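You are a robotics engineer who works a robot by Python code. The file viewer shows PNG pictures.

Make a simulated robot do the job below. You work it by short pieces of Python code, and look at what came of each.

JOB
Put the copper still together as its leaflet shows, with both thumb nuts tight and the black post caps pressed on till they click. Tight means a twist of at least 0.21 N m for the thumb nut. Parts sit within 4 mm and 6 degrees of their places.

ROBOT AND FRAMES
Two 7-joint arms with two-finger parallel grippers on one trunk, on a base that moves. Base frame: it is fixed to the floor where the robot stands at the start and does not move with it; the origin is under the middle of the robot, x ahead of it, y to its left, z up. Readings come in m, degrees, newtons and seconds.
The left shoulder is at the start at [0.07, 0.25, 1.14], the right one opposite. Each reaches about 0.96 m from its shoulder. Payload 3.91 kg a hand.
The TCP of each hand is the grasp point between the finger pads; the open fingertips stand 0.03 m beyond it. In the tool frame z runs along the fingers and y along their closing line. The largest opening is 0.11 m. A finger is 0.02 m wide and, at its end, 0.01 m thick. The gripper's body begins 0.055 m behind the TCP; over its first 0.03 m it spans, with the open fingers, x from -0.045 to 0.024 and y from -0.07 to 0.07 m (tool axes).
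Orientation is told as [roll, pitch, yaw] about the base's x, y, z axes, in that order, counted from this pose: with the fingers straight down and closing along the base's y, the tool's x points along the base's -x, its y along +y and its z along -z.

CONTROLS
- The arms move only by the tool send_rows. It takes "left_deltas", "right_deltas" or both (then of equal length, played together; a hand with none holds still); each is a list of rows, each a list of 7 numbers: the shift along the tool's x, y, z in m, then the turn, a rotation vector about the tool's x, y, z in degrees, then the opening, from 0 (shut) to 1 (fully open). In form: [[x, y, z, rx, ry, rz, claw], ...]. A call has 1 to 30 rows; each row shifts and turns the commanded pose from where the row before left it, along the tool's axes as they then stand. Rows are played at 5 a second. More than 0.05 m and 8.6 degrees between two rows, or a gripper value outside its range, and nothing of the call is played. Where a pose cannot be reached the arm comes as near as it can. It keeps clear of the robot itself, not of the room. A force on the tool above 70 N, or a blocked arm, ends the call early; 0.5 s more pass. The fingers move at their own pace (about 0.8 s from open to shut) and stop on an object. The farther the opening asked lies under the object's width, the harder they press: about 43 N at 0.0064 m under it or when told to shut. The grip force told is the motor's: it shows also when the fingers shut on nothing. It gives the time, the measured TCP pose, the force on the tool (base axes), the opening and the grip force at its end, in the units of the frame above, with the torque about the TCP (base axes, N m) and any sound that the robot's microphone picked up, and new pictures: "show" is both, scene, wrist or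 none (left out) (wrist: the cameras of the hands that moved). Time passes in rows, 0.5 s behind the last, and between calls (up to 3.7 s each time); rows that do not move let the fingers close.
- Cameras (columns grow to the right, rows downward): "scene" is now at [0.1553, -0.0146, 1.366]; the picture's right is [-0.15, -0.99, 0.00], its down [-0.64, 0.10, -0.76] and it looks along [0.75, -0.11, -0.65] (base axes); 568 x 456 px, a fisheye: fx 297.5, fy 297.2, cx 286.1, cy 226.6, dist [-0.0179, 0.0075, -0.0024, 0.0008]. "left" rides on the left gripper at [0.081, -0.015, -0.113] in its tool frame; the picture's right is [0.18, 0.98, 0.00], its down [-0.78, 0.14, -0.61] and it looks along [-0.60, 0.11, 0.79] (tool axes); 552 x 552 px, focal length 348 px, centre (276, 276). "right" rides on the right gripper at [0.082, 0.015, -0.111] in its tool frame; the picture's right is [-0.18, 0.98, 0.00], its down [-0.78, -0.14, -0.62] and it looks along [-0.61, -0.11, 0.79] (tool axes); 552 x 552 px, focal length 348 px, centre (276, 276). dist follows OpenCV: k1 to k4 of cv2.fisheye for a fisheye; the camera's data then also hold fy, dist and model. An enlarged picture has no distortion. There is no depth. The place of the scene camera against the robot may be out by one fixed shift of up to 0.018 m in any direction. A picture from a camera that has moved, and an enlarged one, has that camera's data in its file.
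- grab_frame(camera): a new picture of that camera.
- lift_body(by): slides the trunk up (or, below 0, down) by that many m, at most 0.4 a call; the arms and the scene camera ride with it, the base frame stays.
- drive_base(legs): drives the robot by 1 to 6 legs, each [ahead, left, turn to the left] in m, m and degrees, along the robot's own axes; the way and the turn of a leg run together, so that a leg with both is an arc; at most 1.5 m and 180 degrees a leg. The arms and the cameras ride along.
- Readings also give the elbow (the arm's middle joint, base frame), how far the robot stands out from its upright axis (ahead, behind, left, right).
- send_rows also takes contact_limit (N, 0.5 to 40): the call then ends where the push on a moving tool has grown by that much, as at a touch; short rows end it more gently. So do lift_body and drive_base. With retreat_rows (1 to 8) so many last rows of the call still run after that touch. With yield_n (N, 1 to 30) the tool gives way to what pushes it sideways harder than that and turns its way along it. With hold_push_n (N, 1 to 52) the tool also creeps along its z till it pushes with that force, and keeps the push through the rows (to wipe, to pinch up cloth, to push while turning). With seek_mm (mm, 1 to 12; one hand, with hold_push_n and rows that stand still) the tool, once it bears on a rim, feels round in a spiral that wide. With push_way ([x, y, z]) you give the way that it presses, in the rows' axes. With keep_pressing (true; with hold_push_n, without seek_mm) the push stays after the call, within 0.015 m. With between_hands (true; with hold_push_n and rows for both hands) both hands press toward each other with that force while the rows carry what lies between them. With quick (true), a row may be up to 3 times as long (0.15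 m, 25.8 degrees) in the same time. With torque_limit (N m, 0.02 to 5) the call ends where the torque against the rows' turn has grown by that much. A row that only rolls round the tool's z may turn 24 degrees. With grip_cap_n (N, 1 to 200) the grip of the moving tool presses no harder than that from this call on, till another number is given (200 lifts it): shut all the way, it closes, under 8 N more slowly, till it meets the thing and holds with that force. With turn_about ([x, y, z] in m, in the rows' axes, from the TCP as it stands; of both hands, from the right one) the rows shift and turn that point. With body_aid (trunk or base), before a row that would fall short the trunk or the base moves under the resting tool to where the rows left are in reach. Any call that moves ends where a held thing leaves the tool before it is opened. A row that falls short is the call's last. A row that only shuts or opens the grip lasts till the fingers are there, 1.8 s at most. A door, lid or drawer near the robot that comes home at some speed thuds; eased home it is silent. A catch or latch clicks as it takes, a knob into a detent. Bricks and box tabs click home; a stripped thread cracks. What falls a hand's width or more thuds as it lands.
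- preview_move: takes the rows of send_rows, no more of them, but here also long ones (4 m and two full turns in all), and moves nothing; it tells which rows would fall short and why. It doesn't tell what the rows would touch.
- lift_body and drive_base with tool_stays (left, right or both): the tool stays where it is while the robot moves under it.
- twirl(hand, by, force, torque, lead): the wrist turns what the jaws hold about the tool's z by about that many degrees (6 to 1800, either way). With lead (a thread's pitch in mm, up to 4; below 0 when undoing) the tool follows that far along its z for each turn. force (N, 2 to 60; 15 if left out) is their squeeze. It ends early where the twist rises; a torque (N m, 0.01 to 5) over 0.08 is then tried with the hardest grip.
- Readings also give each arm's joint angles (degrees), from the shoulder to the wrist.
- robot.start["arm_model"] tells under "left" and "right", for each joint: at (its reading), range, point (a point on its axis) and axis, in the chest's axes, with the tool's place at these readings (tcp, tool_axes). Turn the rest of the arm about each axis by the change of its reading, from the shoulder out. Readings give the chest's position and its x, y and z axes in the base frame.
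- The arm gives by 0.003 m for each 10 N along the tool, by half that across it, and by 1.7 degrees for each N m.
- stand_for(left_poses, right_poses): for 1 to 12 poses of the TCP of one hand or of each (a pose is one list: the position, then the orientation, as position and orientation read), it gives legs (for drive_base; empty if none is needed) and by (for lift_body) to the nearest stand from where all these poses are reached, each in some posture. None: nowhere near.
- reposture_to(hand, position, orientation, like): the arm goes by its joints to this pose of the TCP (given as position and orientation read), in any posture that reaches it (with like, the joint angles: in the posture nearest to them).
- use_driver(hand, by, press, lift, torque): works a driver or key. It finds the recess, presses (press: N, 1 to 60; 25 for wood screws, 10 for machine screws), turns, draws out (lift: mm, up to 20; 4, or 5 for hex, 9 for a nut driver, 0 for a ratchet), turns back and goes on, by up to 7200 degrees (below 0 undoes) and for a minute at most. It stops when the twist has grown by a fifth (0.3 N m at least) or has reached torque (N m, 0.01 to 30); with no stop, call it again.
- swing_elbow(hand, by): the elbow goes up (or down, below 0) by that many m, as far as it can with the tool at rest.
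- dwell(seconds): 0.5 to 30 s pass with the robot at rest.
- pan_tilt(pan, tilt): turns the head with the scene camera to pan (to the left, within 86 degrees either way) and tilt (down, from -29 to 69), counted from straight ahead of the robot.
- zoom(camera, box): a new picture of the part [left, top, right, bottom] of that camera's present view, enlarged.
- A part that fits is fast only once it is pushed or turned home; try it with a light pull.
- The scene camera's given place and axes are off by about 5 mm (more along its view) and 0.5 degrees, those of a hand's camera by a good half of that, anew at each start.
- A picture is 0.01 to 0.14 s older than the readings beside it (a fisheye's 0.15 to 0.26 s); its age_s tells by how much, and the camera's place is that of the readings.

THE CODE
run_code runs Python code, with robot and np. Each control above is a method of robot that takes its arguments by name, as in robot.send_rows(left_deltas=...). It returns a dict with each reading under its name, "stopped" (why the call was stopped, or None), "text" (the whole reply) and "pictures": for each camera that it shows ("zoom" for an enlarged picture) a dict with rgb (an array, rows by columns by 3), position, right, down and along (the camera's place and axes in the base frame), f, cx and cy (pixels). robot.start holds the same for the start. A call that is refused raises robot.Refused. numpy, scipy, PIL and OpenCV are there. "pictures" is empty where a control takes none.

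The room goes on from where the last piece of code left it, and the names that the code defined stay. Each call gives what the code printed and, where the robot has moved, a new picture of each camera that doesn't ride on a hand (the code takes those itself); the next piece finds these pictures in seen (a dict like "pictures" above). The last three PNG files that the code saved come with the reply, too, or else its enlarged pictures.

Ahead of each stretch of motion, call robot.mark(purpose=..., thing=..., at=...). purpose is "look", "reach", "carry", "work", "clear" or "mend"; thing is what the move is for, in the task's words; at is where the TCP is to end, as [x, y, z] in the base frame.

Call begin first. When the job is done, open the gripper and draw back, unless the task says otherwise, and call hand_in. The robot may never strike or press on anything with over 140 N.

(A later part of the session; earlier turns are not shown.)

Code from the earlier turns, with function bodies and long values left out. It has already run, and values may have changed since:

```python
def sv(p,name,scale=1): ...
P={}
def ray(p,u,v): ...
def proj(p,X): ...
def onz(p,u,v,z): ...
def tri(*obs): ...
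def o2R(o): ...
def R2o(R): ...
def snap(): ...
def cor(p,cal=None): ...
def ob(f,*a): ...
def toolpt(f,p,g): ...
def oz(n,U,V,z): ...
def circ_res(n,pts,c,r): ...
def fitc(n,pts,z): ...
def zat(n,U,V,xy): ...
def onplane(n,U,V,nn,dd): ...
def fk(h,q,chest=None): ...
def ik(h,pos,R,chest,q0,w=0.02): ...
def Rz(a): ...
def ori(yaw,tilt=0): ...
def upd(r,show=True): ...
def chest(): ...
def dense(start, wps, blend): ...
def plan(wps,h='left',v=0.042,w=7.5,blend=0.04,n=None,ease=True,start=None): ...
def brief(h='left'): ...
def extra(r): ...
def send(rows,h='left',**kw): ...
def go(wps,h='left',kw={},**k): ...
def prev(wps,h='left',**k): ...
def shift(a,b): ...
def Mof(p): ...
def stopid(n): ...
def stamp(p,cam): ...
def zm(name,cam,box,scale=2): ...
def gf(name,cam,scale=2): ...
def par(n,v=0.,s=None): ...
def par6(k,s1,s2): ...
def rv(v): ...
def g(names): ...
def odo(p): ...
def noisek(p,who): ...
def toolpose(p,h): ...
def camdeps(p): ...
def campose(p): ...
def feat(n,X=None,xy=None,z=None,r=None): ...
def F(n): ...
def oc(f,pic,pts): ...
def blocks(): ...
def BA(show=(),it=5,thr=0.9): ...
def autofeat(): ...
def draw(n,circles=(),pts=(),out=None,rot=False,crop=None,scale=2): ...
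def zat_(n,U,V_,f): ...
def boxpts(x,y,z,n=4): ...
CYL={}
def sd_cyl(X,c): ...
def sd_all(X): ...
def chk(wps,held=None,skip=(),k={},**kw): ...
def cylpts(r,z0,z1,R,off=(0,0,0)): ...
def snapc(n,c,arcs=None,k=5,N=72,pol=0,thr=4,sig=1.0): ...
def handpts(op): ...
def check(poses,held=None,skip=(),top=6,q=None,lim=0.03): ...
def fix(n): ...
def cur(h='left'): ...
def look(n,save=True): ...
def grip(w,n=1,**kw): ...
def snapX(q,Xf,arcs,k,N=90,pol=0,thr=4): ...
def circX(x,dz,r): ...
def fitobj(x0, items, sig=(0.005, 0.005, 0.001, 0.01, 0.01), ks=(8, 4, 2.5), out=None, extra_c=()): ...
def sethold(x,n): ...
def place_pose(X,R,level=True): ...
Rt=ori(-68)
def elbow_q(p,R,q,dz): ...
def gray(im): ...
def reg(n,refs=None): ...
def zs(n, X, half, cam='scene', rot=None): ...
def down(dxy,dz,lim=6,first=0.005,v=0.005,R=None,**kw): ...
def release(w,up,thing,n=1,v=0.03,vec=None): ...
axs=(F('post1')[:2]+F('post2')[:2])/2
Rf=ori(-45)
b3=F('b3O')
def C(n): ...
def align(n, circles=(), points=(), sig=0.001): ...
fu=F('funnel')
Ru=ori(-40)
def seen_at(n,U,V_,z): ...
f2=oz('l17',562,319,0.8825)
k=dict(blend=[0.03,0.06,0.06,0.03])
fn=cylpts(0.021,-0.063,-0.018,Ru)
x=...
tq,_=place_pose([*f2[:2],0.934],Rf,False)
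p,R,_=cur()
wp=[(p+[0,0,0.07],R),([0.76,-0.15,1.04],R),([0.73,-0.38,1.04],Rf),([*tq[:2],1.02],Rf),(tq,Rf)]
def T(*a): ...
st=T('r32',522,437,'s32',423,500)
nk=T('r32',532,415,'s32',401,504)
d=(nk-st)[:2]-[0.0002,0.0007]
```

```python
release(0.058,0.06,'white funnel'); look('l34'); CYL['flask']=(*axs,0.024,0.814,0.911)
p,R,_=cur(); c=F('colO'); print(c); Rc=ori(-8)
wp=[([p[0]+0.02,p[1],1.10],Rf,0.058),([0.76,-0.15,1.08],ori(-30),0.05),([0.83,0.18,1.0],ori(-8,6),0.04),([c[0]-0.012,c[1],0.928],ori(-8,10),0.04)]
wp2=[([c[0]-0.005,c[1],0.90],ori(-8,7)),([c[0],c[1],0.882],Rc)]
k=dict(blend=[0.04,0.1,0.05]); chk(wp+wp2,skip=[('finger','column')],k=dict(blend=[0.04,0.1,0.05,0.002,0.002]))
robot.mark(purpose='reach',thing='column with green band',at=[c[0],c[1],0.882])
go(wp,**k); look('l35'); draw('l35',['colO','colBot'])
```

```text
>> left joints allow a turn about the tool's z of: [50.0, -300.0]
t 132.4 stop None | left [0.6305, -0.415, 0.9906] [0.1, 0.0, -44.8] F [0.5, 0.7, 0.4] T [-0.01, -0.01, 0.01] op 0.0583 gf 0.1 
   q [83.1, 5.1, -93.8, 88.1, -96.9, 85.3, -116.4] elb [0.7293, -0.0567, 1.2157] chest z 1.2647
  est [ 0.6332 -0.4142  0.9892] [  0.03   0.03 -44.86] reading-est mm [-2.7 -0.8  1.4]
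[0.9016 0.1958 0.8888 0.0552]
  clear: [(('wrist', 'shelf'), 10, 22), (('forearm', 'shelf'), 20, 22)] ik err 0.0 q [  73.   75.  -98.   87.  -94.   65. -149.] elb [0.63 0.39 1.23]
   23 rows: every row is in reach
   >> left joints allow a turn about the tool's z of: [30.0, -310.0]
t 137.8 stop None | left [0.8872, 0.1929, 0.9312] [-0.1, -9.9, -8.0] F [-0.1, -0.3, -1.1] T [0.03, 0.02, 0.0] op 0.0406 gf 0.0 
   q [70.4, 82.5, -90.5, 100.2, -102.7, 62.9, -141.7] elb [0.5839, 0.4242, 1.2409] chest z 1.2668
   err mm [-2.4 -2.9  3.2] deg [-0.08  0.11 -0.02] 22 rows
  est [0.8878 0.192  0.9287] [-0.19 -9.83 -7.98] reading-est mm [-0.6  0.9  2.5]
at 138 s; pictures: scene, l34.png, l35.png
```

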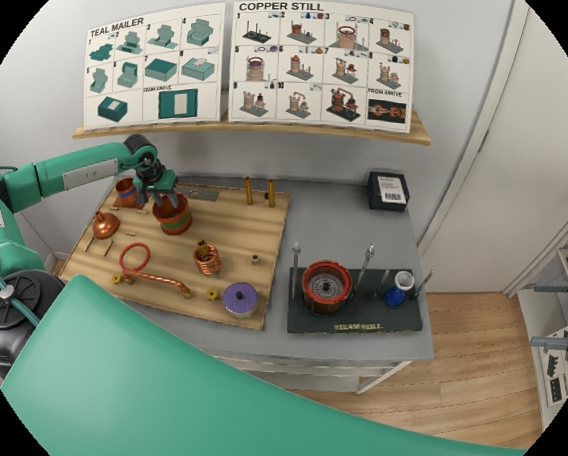

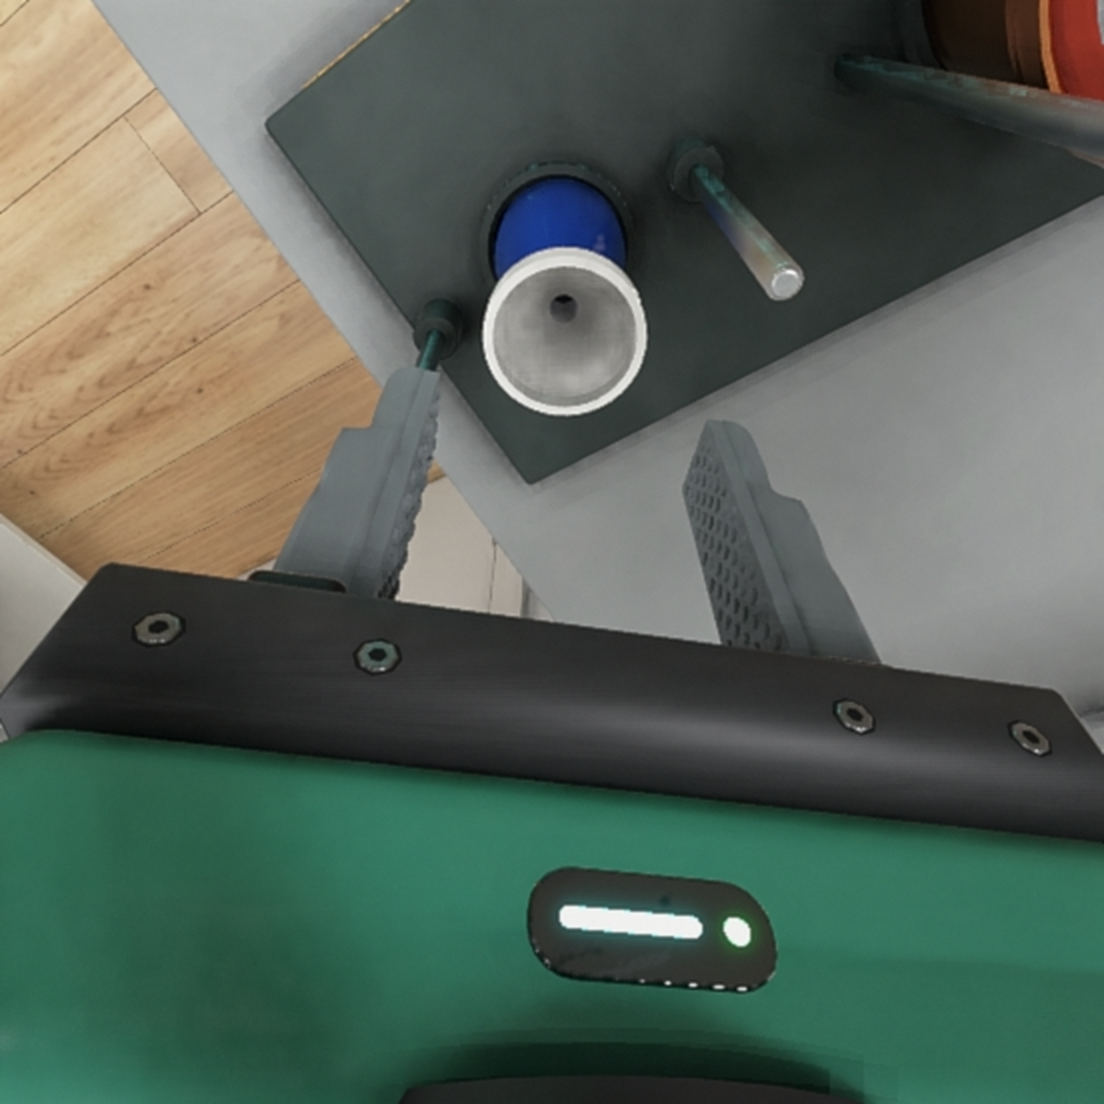

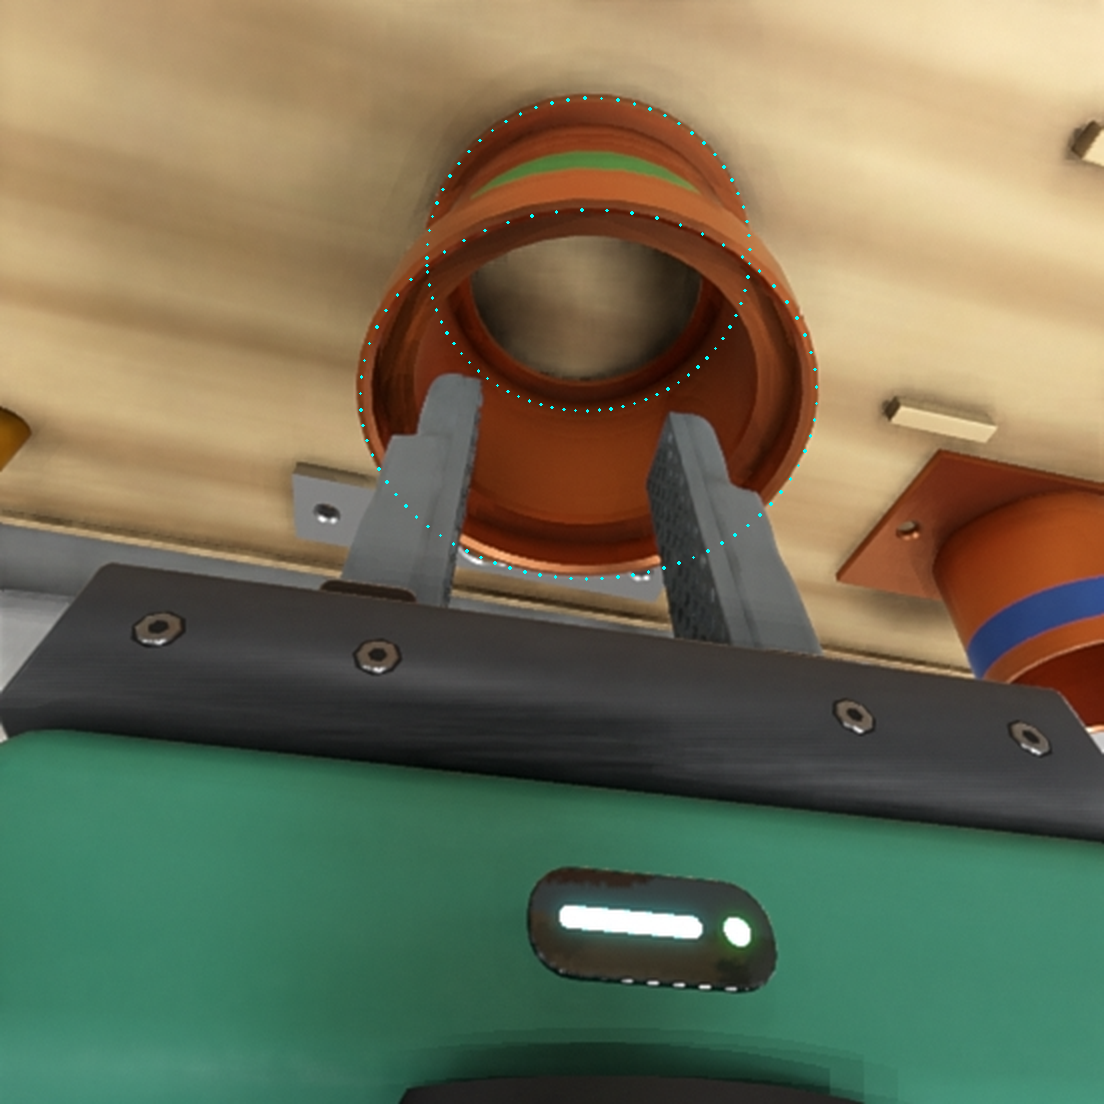

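```python
ob('yokeR','l35',326,513); ob('cupH2','l35',909,529)
go([([c[0]-0.004,c[1],0.90],ori(-8,7)),([c[0]+0.001,c[1],0.880],Rc)],v=0.014,blend=0.01)
send([[0,0,0,0,0,0,0.078/0.11]]*2,grip_cap_n=200); look('l36'); del CYL['column']
robot.mark(purpose='carry',thing='column with green band',at=[b3[0],b3[1],0.973])
p,R,_=cur(); colp=np.vstack([cylpts(0.053,-0.072,0.008,Rc),cylpts(0.056,-0.006,0.008,Rc)])
wp=[(p+[0,0,0.006],R),([0.85,c[1],0.89],R),([0.83,c[1],0.95],R)]
rows,poses=plan(wp,v=0.018,blend=[0.004,0.02]); check(poses,colp,skip=[('held','board')])
```

```text
>> left joints allow a turn about the tool's z of: [20.0, -320.0]
t 139.3 stop None | left [0.9033, 0.1969, 0.8838] [0.1, -0.4, -8.1] F [0.0, -0.2, -0.8] T [-0.01, 0.02, 0.0] op 0.0406 gf 0.1 
   q [72.2, 75.2, -96.7, 88.1, -94.3, 65.7, -149.0] elb [0.6265, 0.3954, 1.2264] chest z 1.2652
   err mm [0.7 1.1 3.8] deg [ 0.04 -0.41 -0.1 ] 6 rows
   >> left joints allow a turn about the tool's z of: [20.0, -320.0]
t 144.7 stop None | left [0.9031, 0.1981, 0.8834] [0.1, -0.3, -8.1] F [0.6, -1.0, 0.7] T [0.06, -0.09, 0.03] op 0.0679 gf 0.1 
   q [72.2, 75.2, -96.7, 88.0, -94.3, 65.7, -149.1] elb [0.6265, 0.3954, 1.2264] chest z 1.2652
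  est [0.9052 0.1975 0.8818] [ 0.12 -0.2  -8.09] reading-est mm [-2.1  0.6  1.6]
  clear: [(('wrist', 'shelf'), 5, 0), (('forearm', 'shelf'), 18, 0)] ik err 0.0 q [  76.   85.  -94.  106.  -96.   73. -142.] elb [0.57 0.44 1.25]
at 145 s; pictures: scene, l36.png
```

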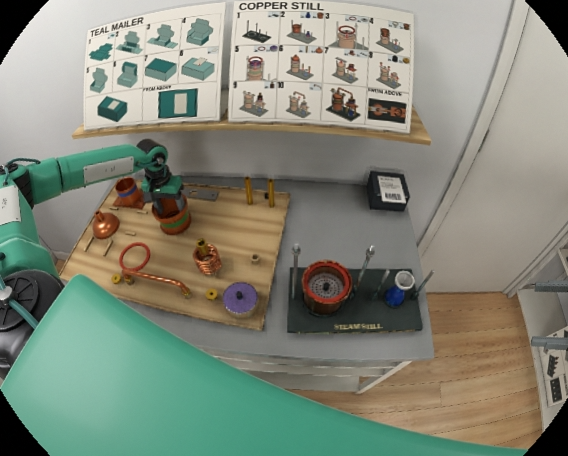

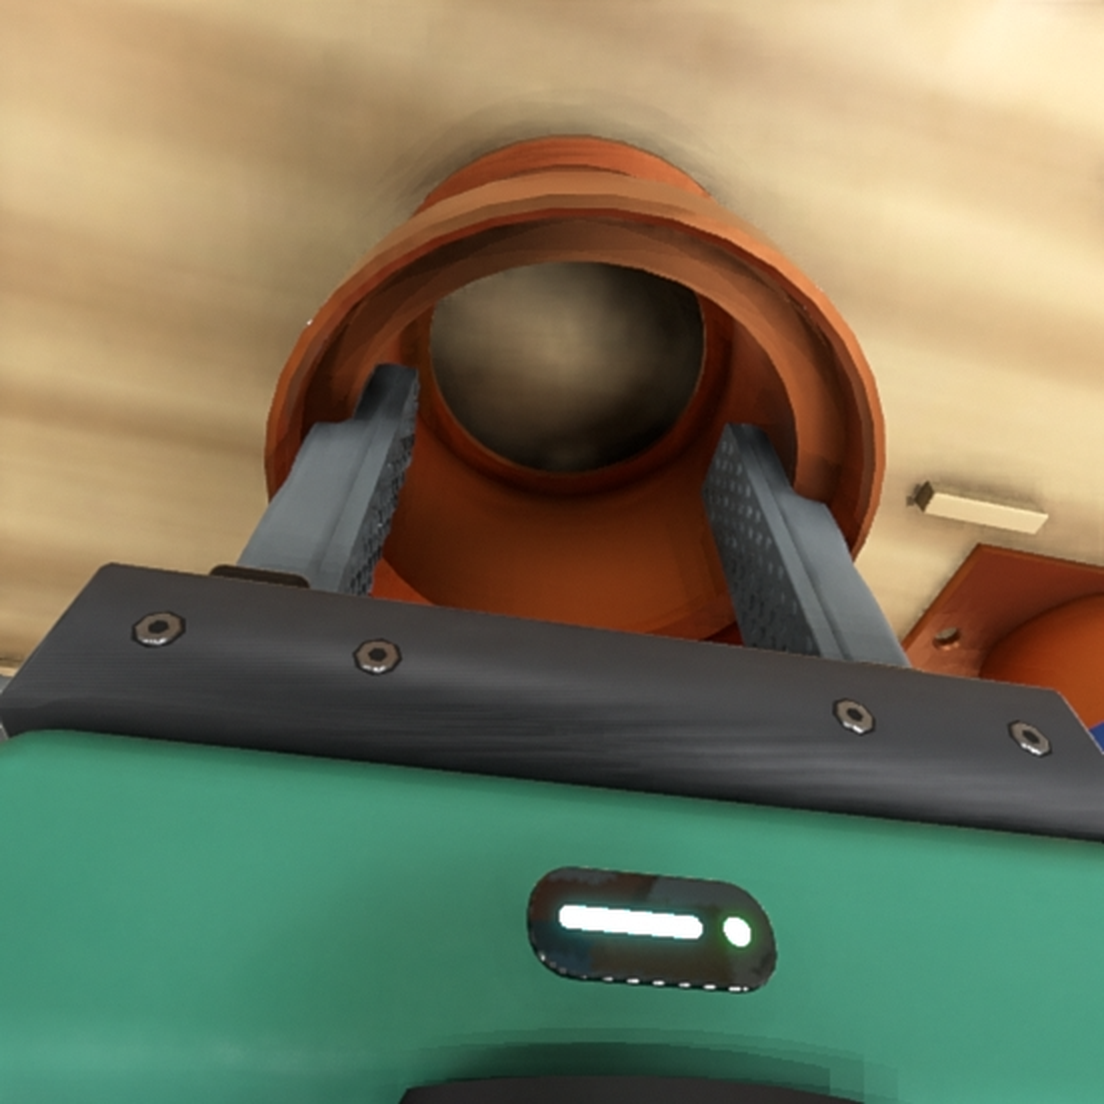

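```python
p,R,_=cur()
rows1,poses1=plan([(p+[-0.005,0,0.005],R),([0.86,c[1],0.89],R)],v=0.02,blend=0.002,ease=False)
wp=[([0.835,c[1]-0.005,0.90],R),([0.81,0.16,1.06],ori(-15)),([0.70,-0.1,1.15],ori(-52)),([b3[0],b3[1],1.16],Rt),([b3[0],b3[1],0.987],Rt)]
rows2,poses2=plan(wp,blend=[0.012,0.07,0.07,0.035],start=poses1[-1])
check(poses1+poses2,colp,skip=[('held','board'),('held','boiler')]); print(len(rows1+rows2),robot.preview_move(left_deltas=(rows1+rows2)[:30])['text'])
send(rows1+rows2); look('l37',False); zm('l37a','left',[125,40,455,370]); zs('s37',[b3[0],b3[1],0.94],55); zs('r37',[b3[0],b3[1],0.93],60,'right')
```

```text
clear: [(('held', 'rod2c'), 6, 21), (('held', 'rod1c'), 10, 21), (('held', 'rod2'), 11, 21), (('wrist', 'shelf'), 13, 0), (('held', 'rod1'), 14, 21), (('body', 'rod2'), 17, 23)] ik err 0.0 q [  81.   31.  -94.  116. -101.   86. -137.] elb [0.75 0.12 1.21]
24 every row is in reach
   >> left joints allow a turn about the tool's z of: [30.0, -320.0]
t 152.1 stop None | left [0.6413, -0.2326, 0.9862] [-0.1, 0.2, -68.0] F [0.7, -0.3, -2.4] T [-0.01, 0.01, -0.04] op 0.0679 gf 0.0 
   q [80.9, 30.8, -94.2, 116.6, -101.0, 85.6, -136.5] elb [0.7544, 0.119, 1.2081] chest z 1.2665
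  est [ 0.6405 -0.2334  0.9835] [ -0.08   0.16 -68.11] reading-est mm [0.8 0.8 2.7]
  reg s37 (np.int64(39), 's9', array([ 2.0957, -4.3714], dtype=float32))
  reg r37 (np.int64(21), 'r9', array([ 0.0553, -0.036 ], dtype=float32))
at 154 s; pictures: scene, l37a.png, s37.png, r37.png
```

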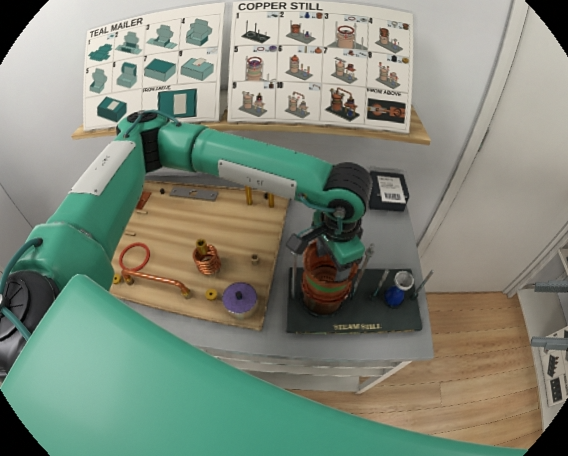

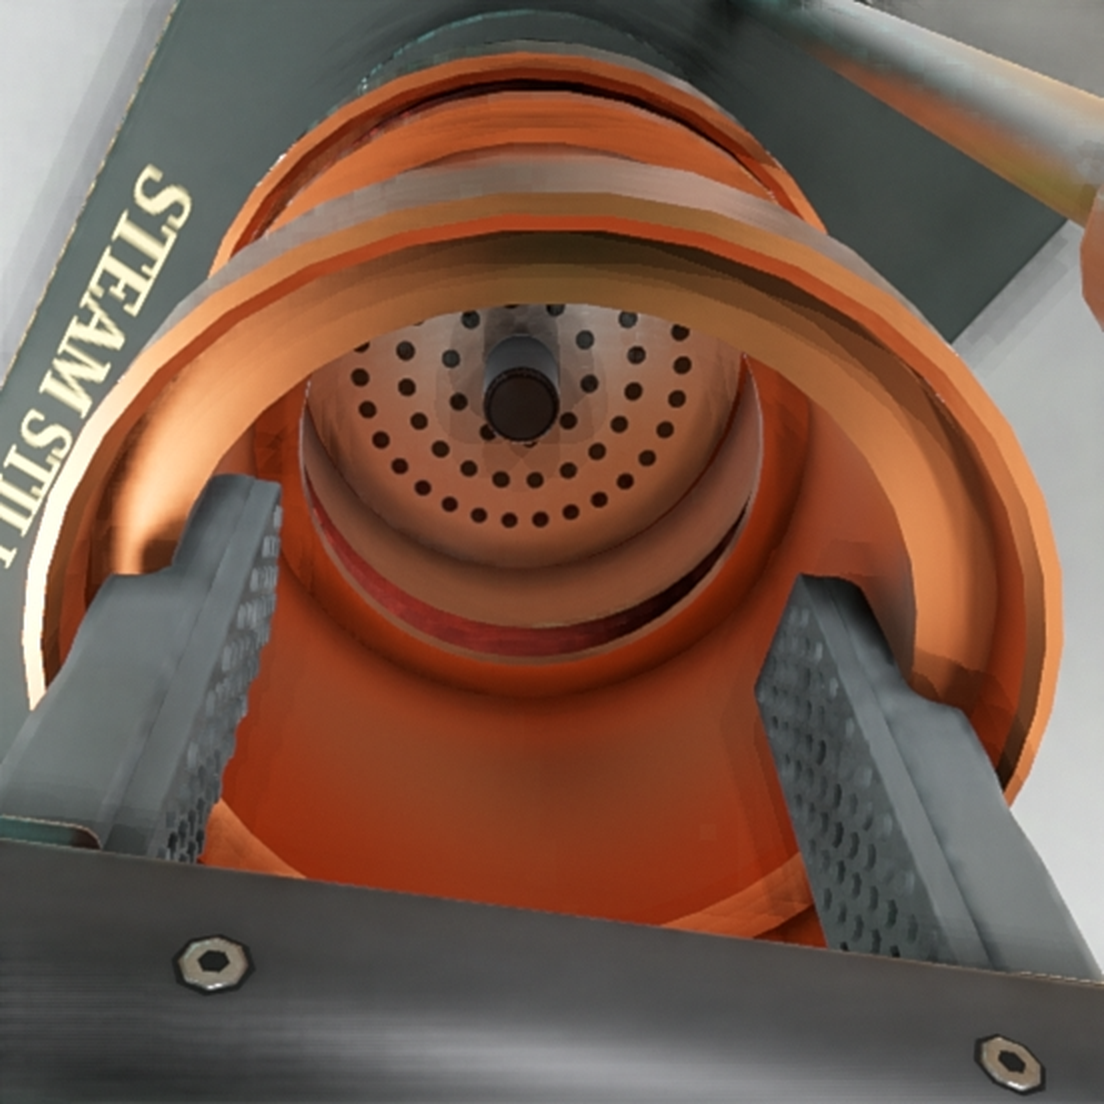

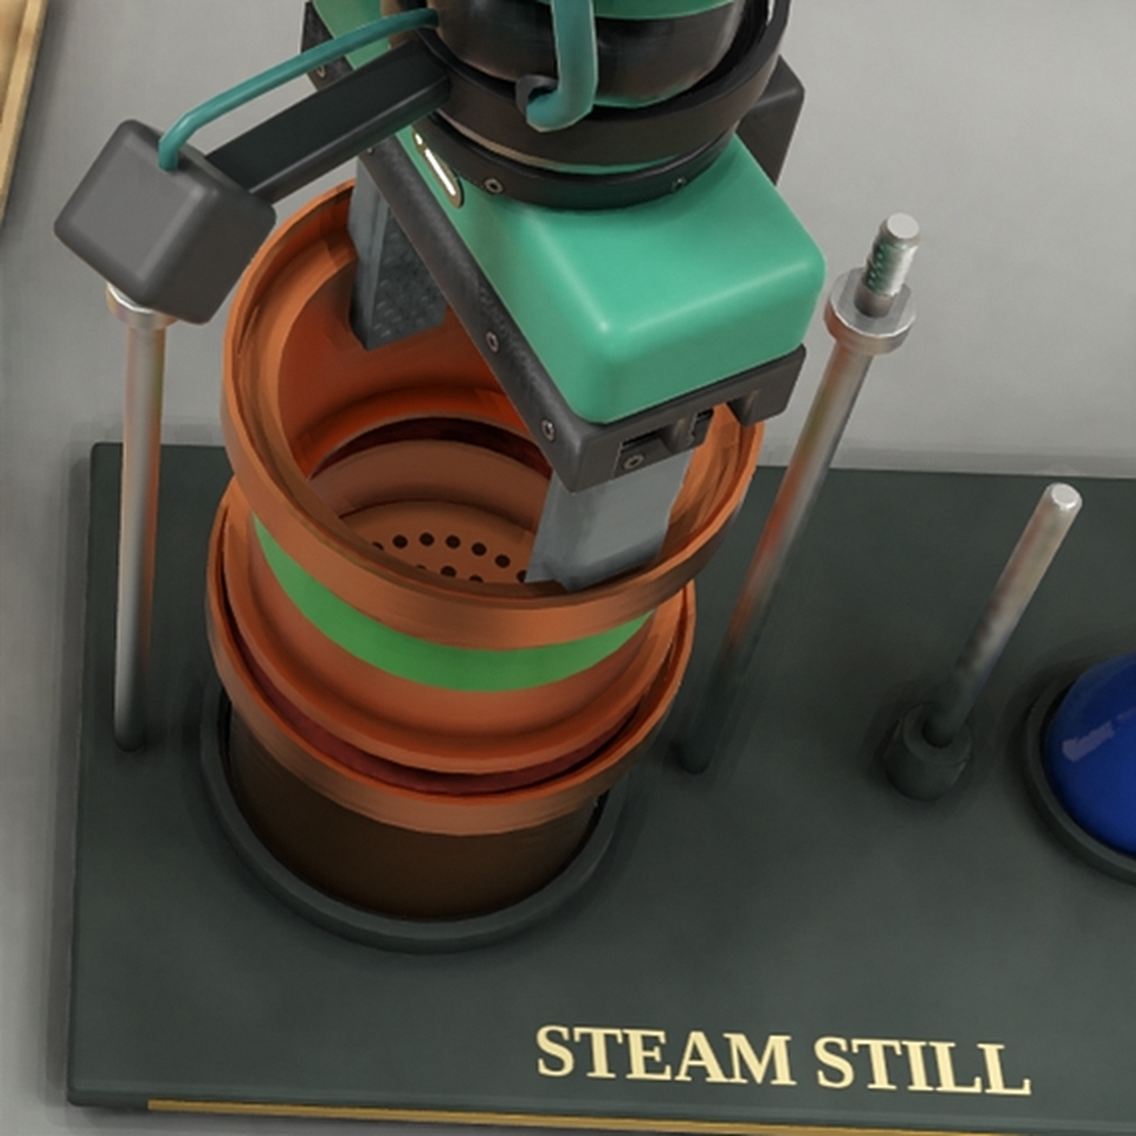

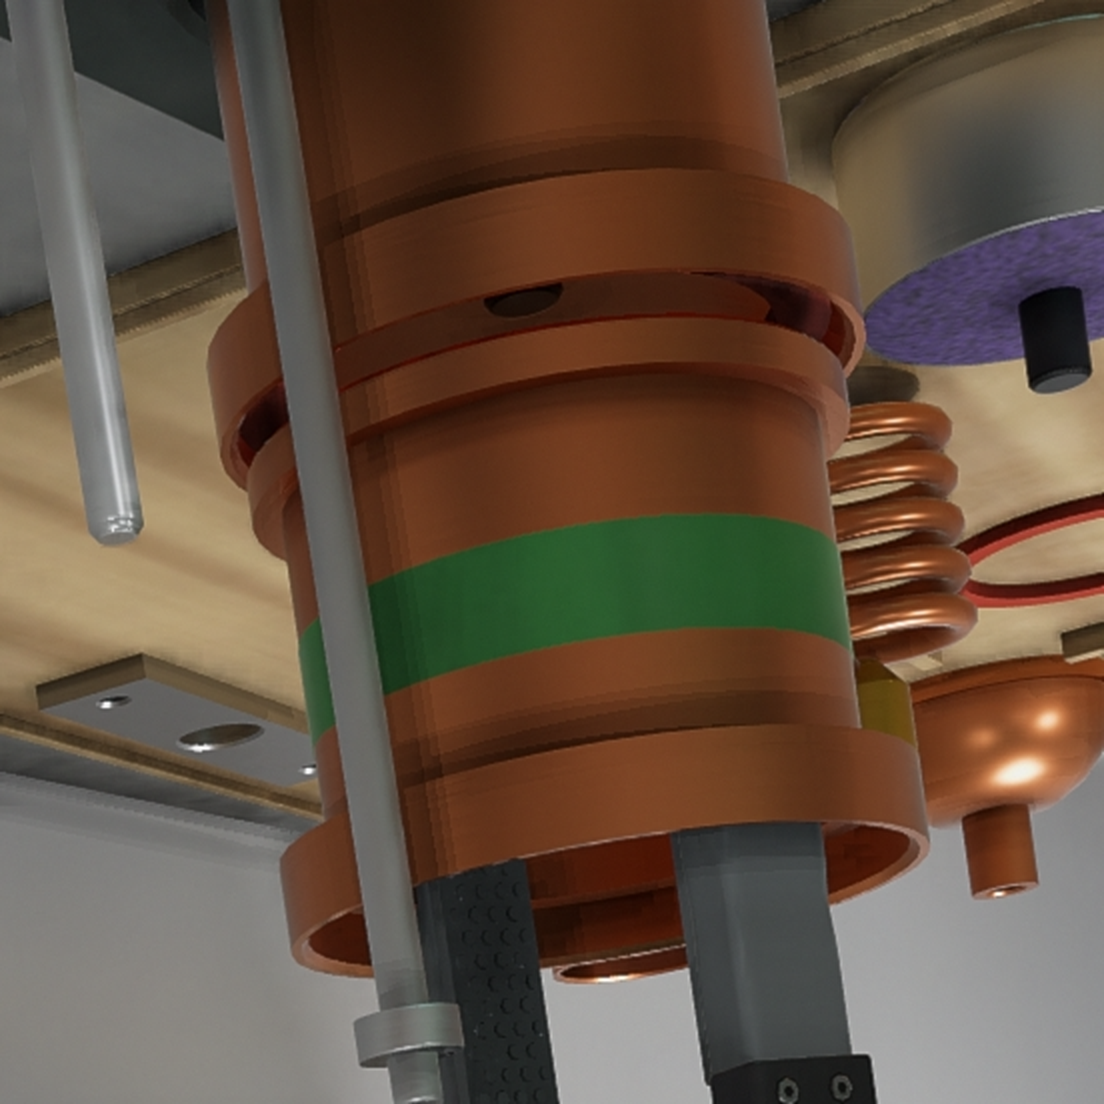

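```python
align('l37a',[('b3O',[(530,53),(213,270),(826,228),(380,90),(680,88)])])
align('s37',[('b3O',[(207,565),(695,620),(470,803),(300,745),(610,763)])],[('rod2',902,226),('post1',1061,494)])
align('r37',[('b3O',[(220,457),(866,333),(680,270),(480,296)])],[('post1',116,537)])
t,R=toolpose(P['l37'],'left')
x=fitobj(t+[0,0,0.007],[('l37a',0,0.0557,[(26,640),(1063,630),(540,192),(1010,800)],'pts'),('l37a',-0.08,0.052,[(540,90),(400,122),(680,126)],'pts'),('s37',0,0.0557,[(224,385),(500,607),(762,430),(300,522),(650,576)],'pts'),('s37',-0.08,0.052,[(470,774),(224,555),(682,610),(320,725),(600,738)],'pts'),('r37',0,0.0557,[(292,948),(930,848),(750,823),(500,862)],'pts'),('r37',-0.08,0.052,[(680,316),(480,346),(247,480),(847,380),(800,332)],'pts')],sig=(.004,.004,.003,.02,.02),ks=(8,3),extra_c=['b3O'])
foot=circX(x,-0.08,0)(np.zeros(1),1)[0]; print(foot,F('b3O')[:2]-foot[:2])
```

```text
align l37a [ 2.6 -0.7  0. ] rms 0.3
  align s37 [ 1.1 -0.5 -1.4] rms 2.16
  align r37 [ 1.5  0.2 -0.4] rms 1.9
  fit [ 0.6425 -0.2317  0.9908] tilt [-0.31  0.8 ] sd [0.2 0.1 0.2] [0.2 0.2] n [4, 3, 5, 5, 4, 5] rms 1.02
[ 0.6414 -0.2322  0.9108] [ 0.0003 -0.0001]
at 154 s; pictures: l37a.png, s37.png, r37.png
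```

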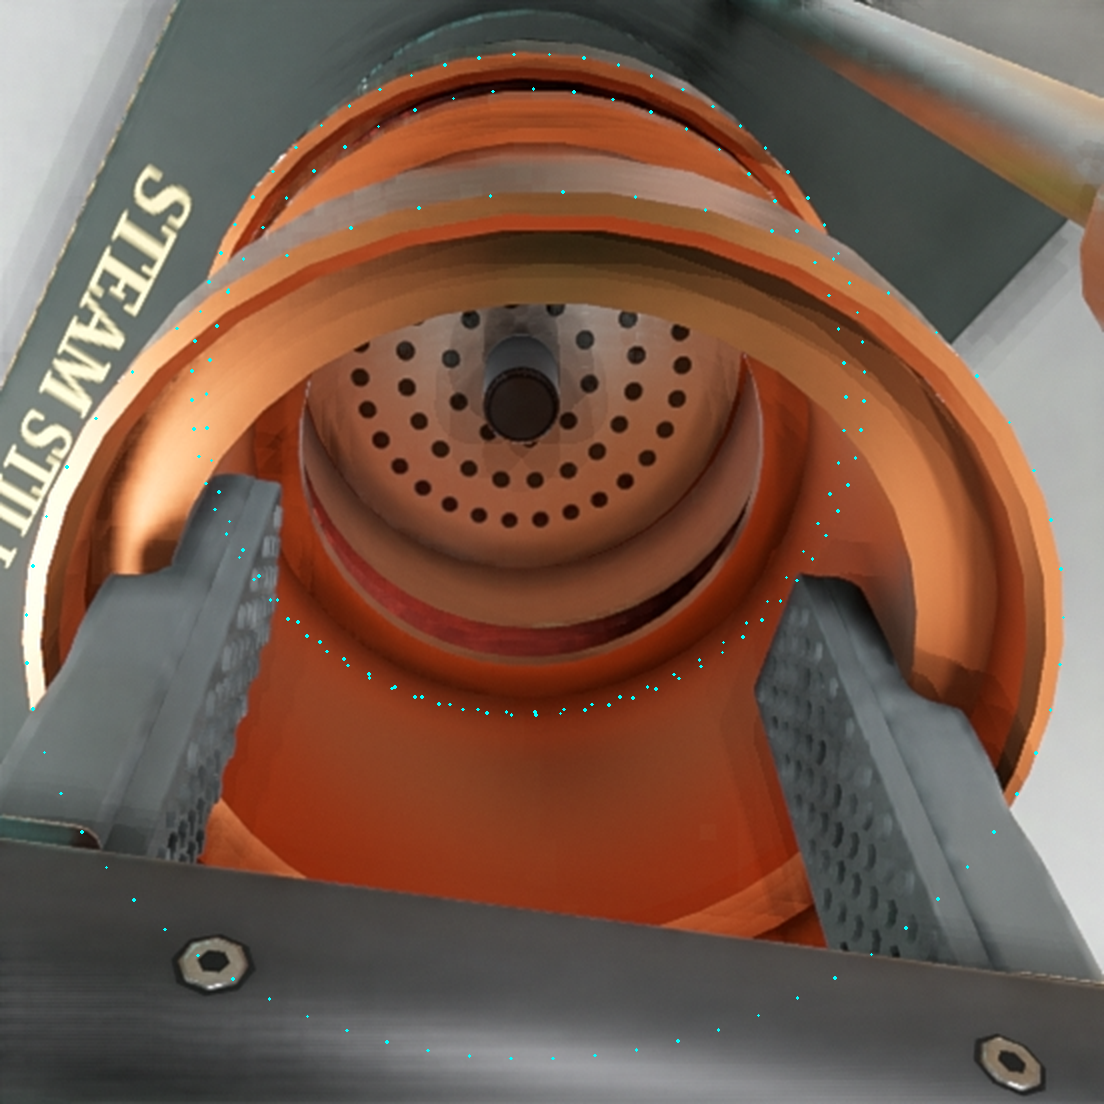

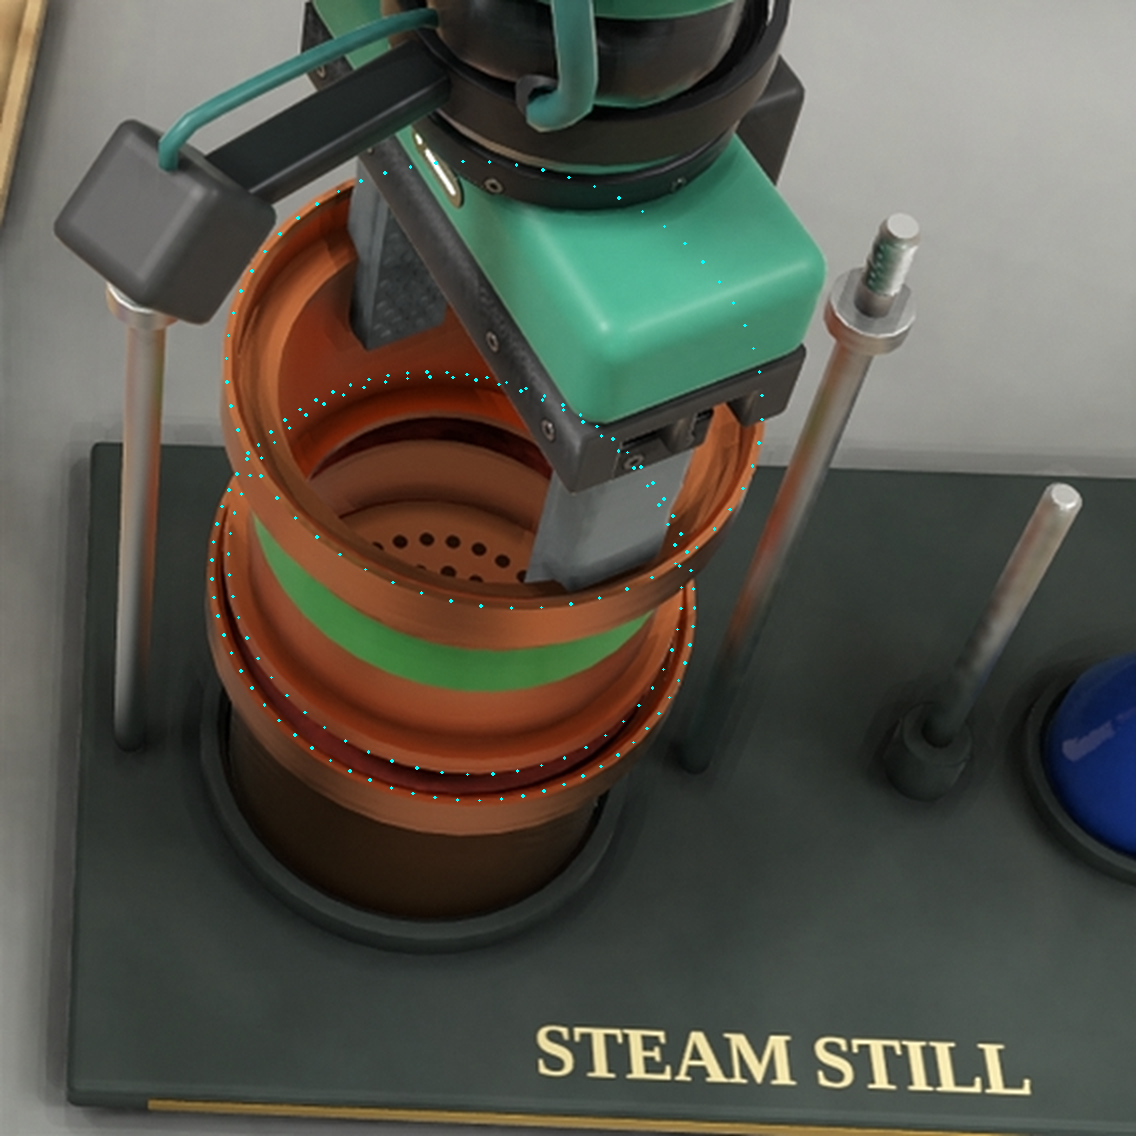

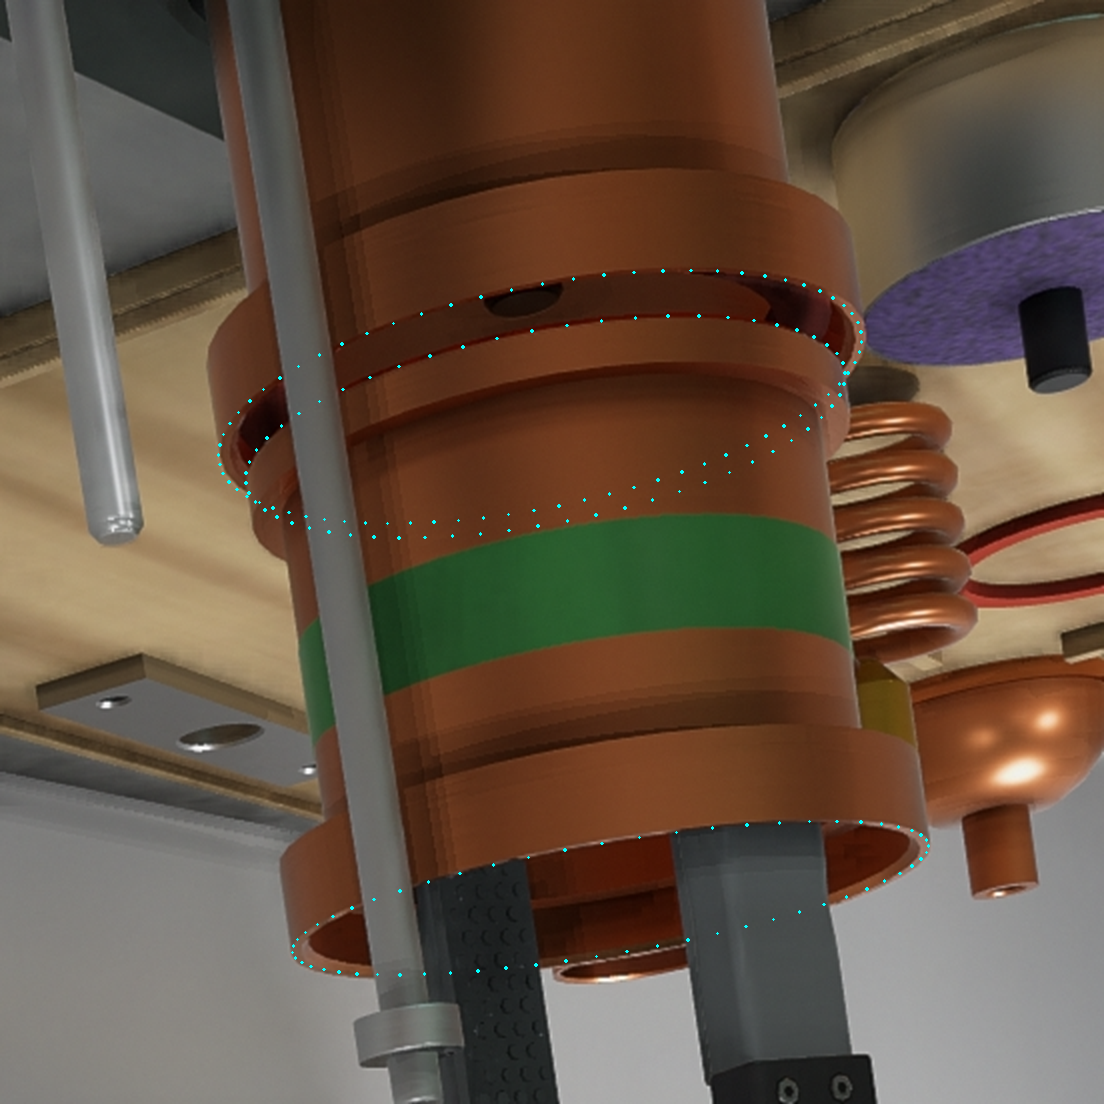

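```python
down([0.0001,-0.0006],0.016,lim=8,first=0.003,v=0.004); zs('r38',[b3[0],b3[1],0.93],60,'right')
```

```text
>> left joints allow a turn about the tool's z of: [30.0, -320.0]
   >> stopped in row 5 (left hand): the force on the tool changed by as much as was asked; the commanded pose now lies on the row's line, as far along as the tool got
t 158.1 stop stopped in row 5 (left hand): the force on the tool changed by as much as was asked; the commanded pose now lies on the row's line, as far along as the tool got | left [0.6417, -0.2344, 0.9751] [0.1, -0.2, -68.0] F [-1.1, 1.6, 2.8] T [0.04, -0.01, -0.01] op 0.0679 gf 0.1 
   q [80.1, 30.6, -94.9, 116.2, -102.5, 84.8, -136.5] elb [0.757, 0.1174, 1.2016] chest z 1.2664
   err mm [ 1.1 -0.4  7.6] deg [-0.27 -0.3   0.11] 5 rows
  reg r38 (np.int64(23), 'r5a', array([-0.7297, -0.0346], dtype=float32))
at 158 s; pictures: scene, r38.png
```

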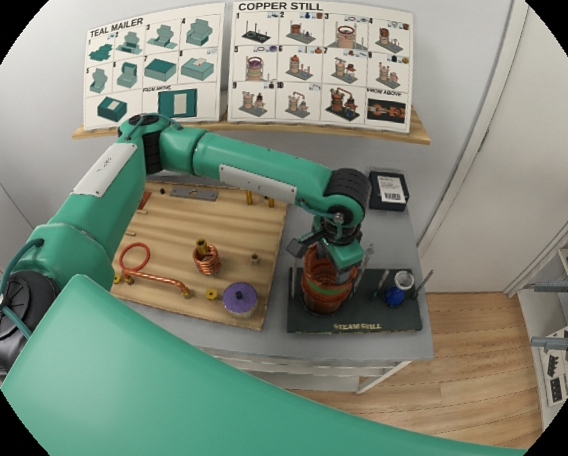

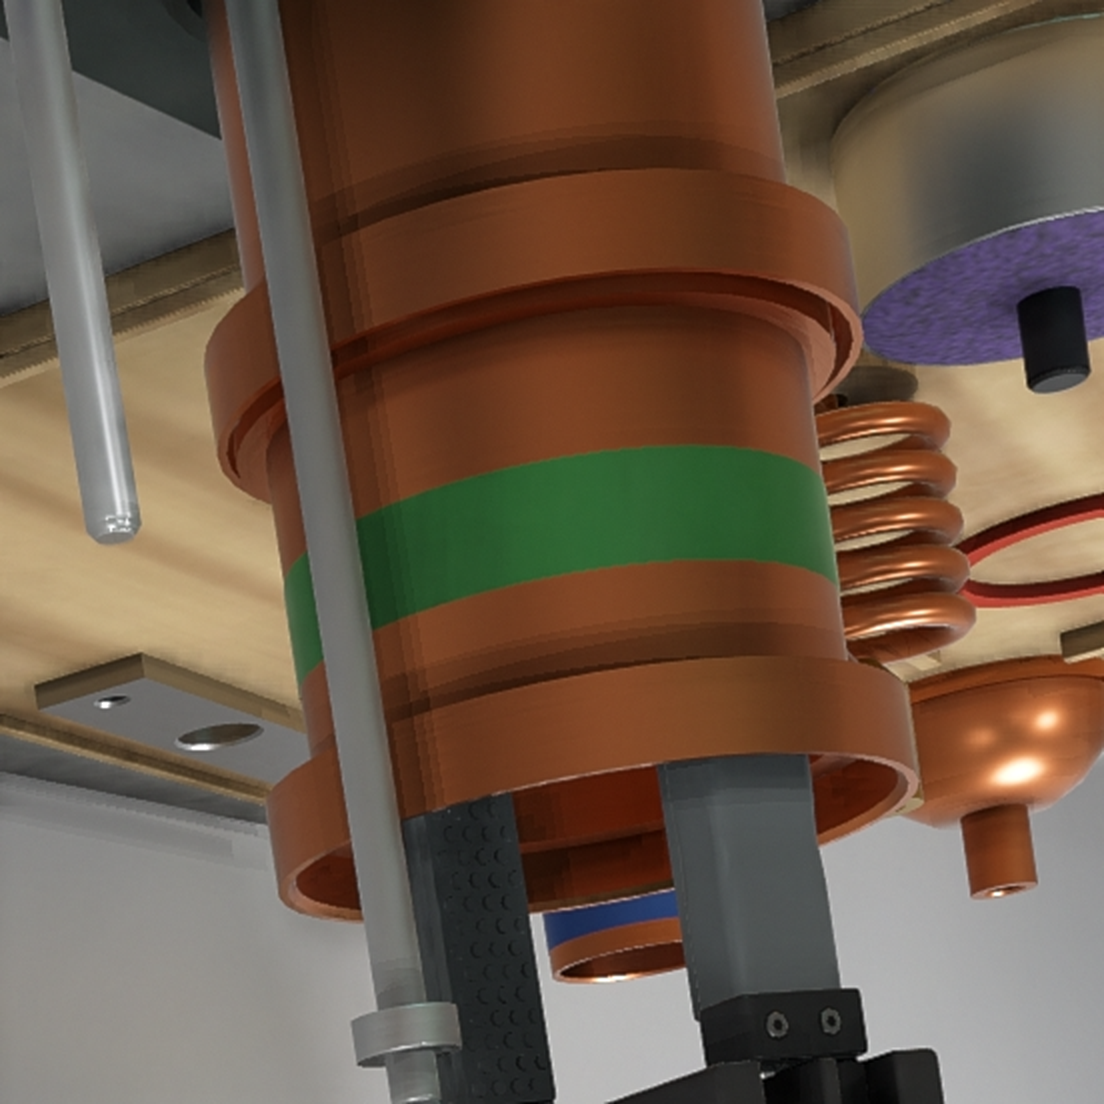

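```python
release(0.04,0.055,'column with green band'); look('l39'); CYL['boiler']=(b3[0],b3[1],0.056,0.814,0.98)
p,R,_=cur(); bk=F('bknob'); Rk=ori(-50)
wp=[([p[0],p[1],1.11],Rt,0.04),([bk[0],bk[1],1.105],ori(-55),0.035),([bk[0],bk[1],0.912],Rk,0.035)]
k=dict(blend=[0.035,0.06]); chk(wp+[([bk[0],bk[1],0.884],Rk)],skip=[('finger','basket')],k=dict(blend=[0.035,0.06,0.001]))
robot.mark(purpose='reach',thing='purple basket',at=[bk[0],bk[1],0.884])
go(wp,**k); look('l40'); zs('s40',[b3[0],b3[1],0.96],55)
```

```text
>> left joints allow a turn about the tool's z of: [30.0, -310.0]
t 160.9 stop None | left [0.6414, -0.2333, 1.0294] [-0.2, 0.1, -68.0] F [1.0, 0.4, 0.3] T [-0.04, 0.02, 0.01] op 0.0402 gf 0.1 
   q [84.2, 31.1, -91.0, 117.8, -96.2, 88.6, -136.3] elb [0.7572, 0.1208, 1.2298] chest z 1.2664
  est [ 0.6431 -0.2347  1.0273] [ -0.2    0.07 -68.17] reading-est mm [-1.7  1.4  2.1]
  clear: [] ik err 0.0 q [  67.   61. -101.  131. -120.   75. -130.] elb [0.68 0.32 1.18]
   13 rows: every row is in reach
   >> left joints allow a turn about the tool's z of: [40.0, -310.0]
t 164.0 stop None | left [0.6289, -0.0289, 0.9153] [0.2, 0.0, -49.8] F [-0.8, -0.2, 1.1] T [0.02, -0.01, 0.03] op 0.035 gf 0.1 
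   q [69.5, 62.3, -98.9, 135.0, -116.6, 78.5, -128.6] elb [0.6778, 0.33, 1.191] chest z 1.2633
   err mm [-1.5  2.1  3.3] deg [ 0.13 -0.15  0.2 ] 13 rows
  est [ 0.6278 -0.0288  0.9136] [  0.18   0.07 -50.02] reading-est mm [ 1.1 -0.1  1.7]
  reg s40 (np.int64(18), 's4b', array([ 3.9288, -4.9602], dtype=float32))
at 164 s; pictures: scene, l39.png, l40.png, s40.png
```

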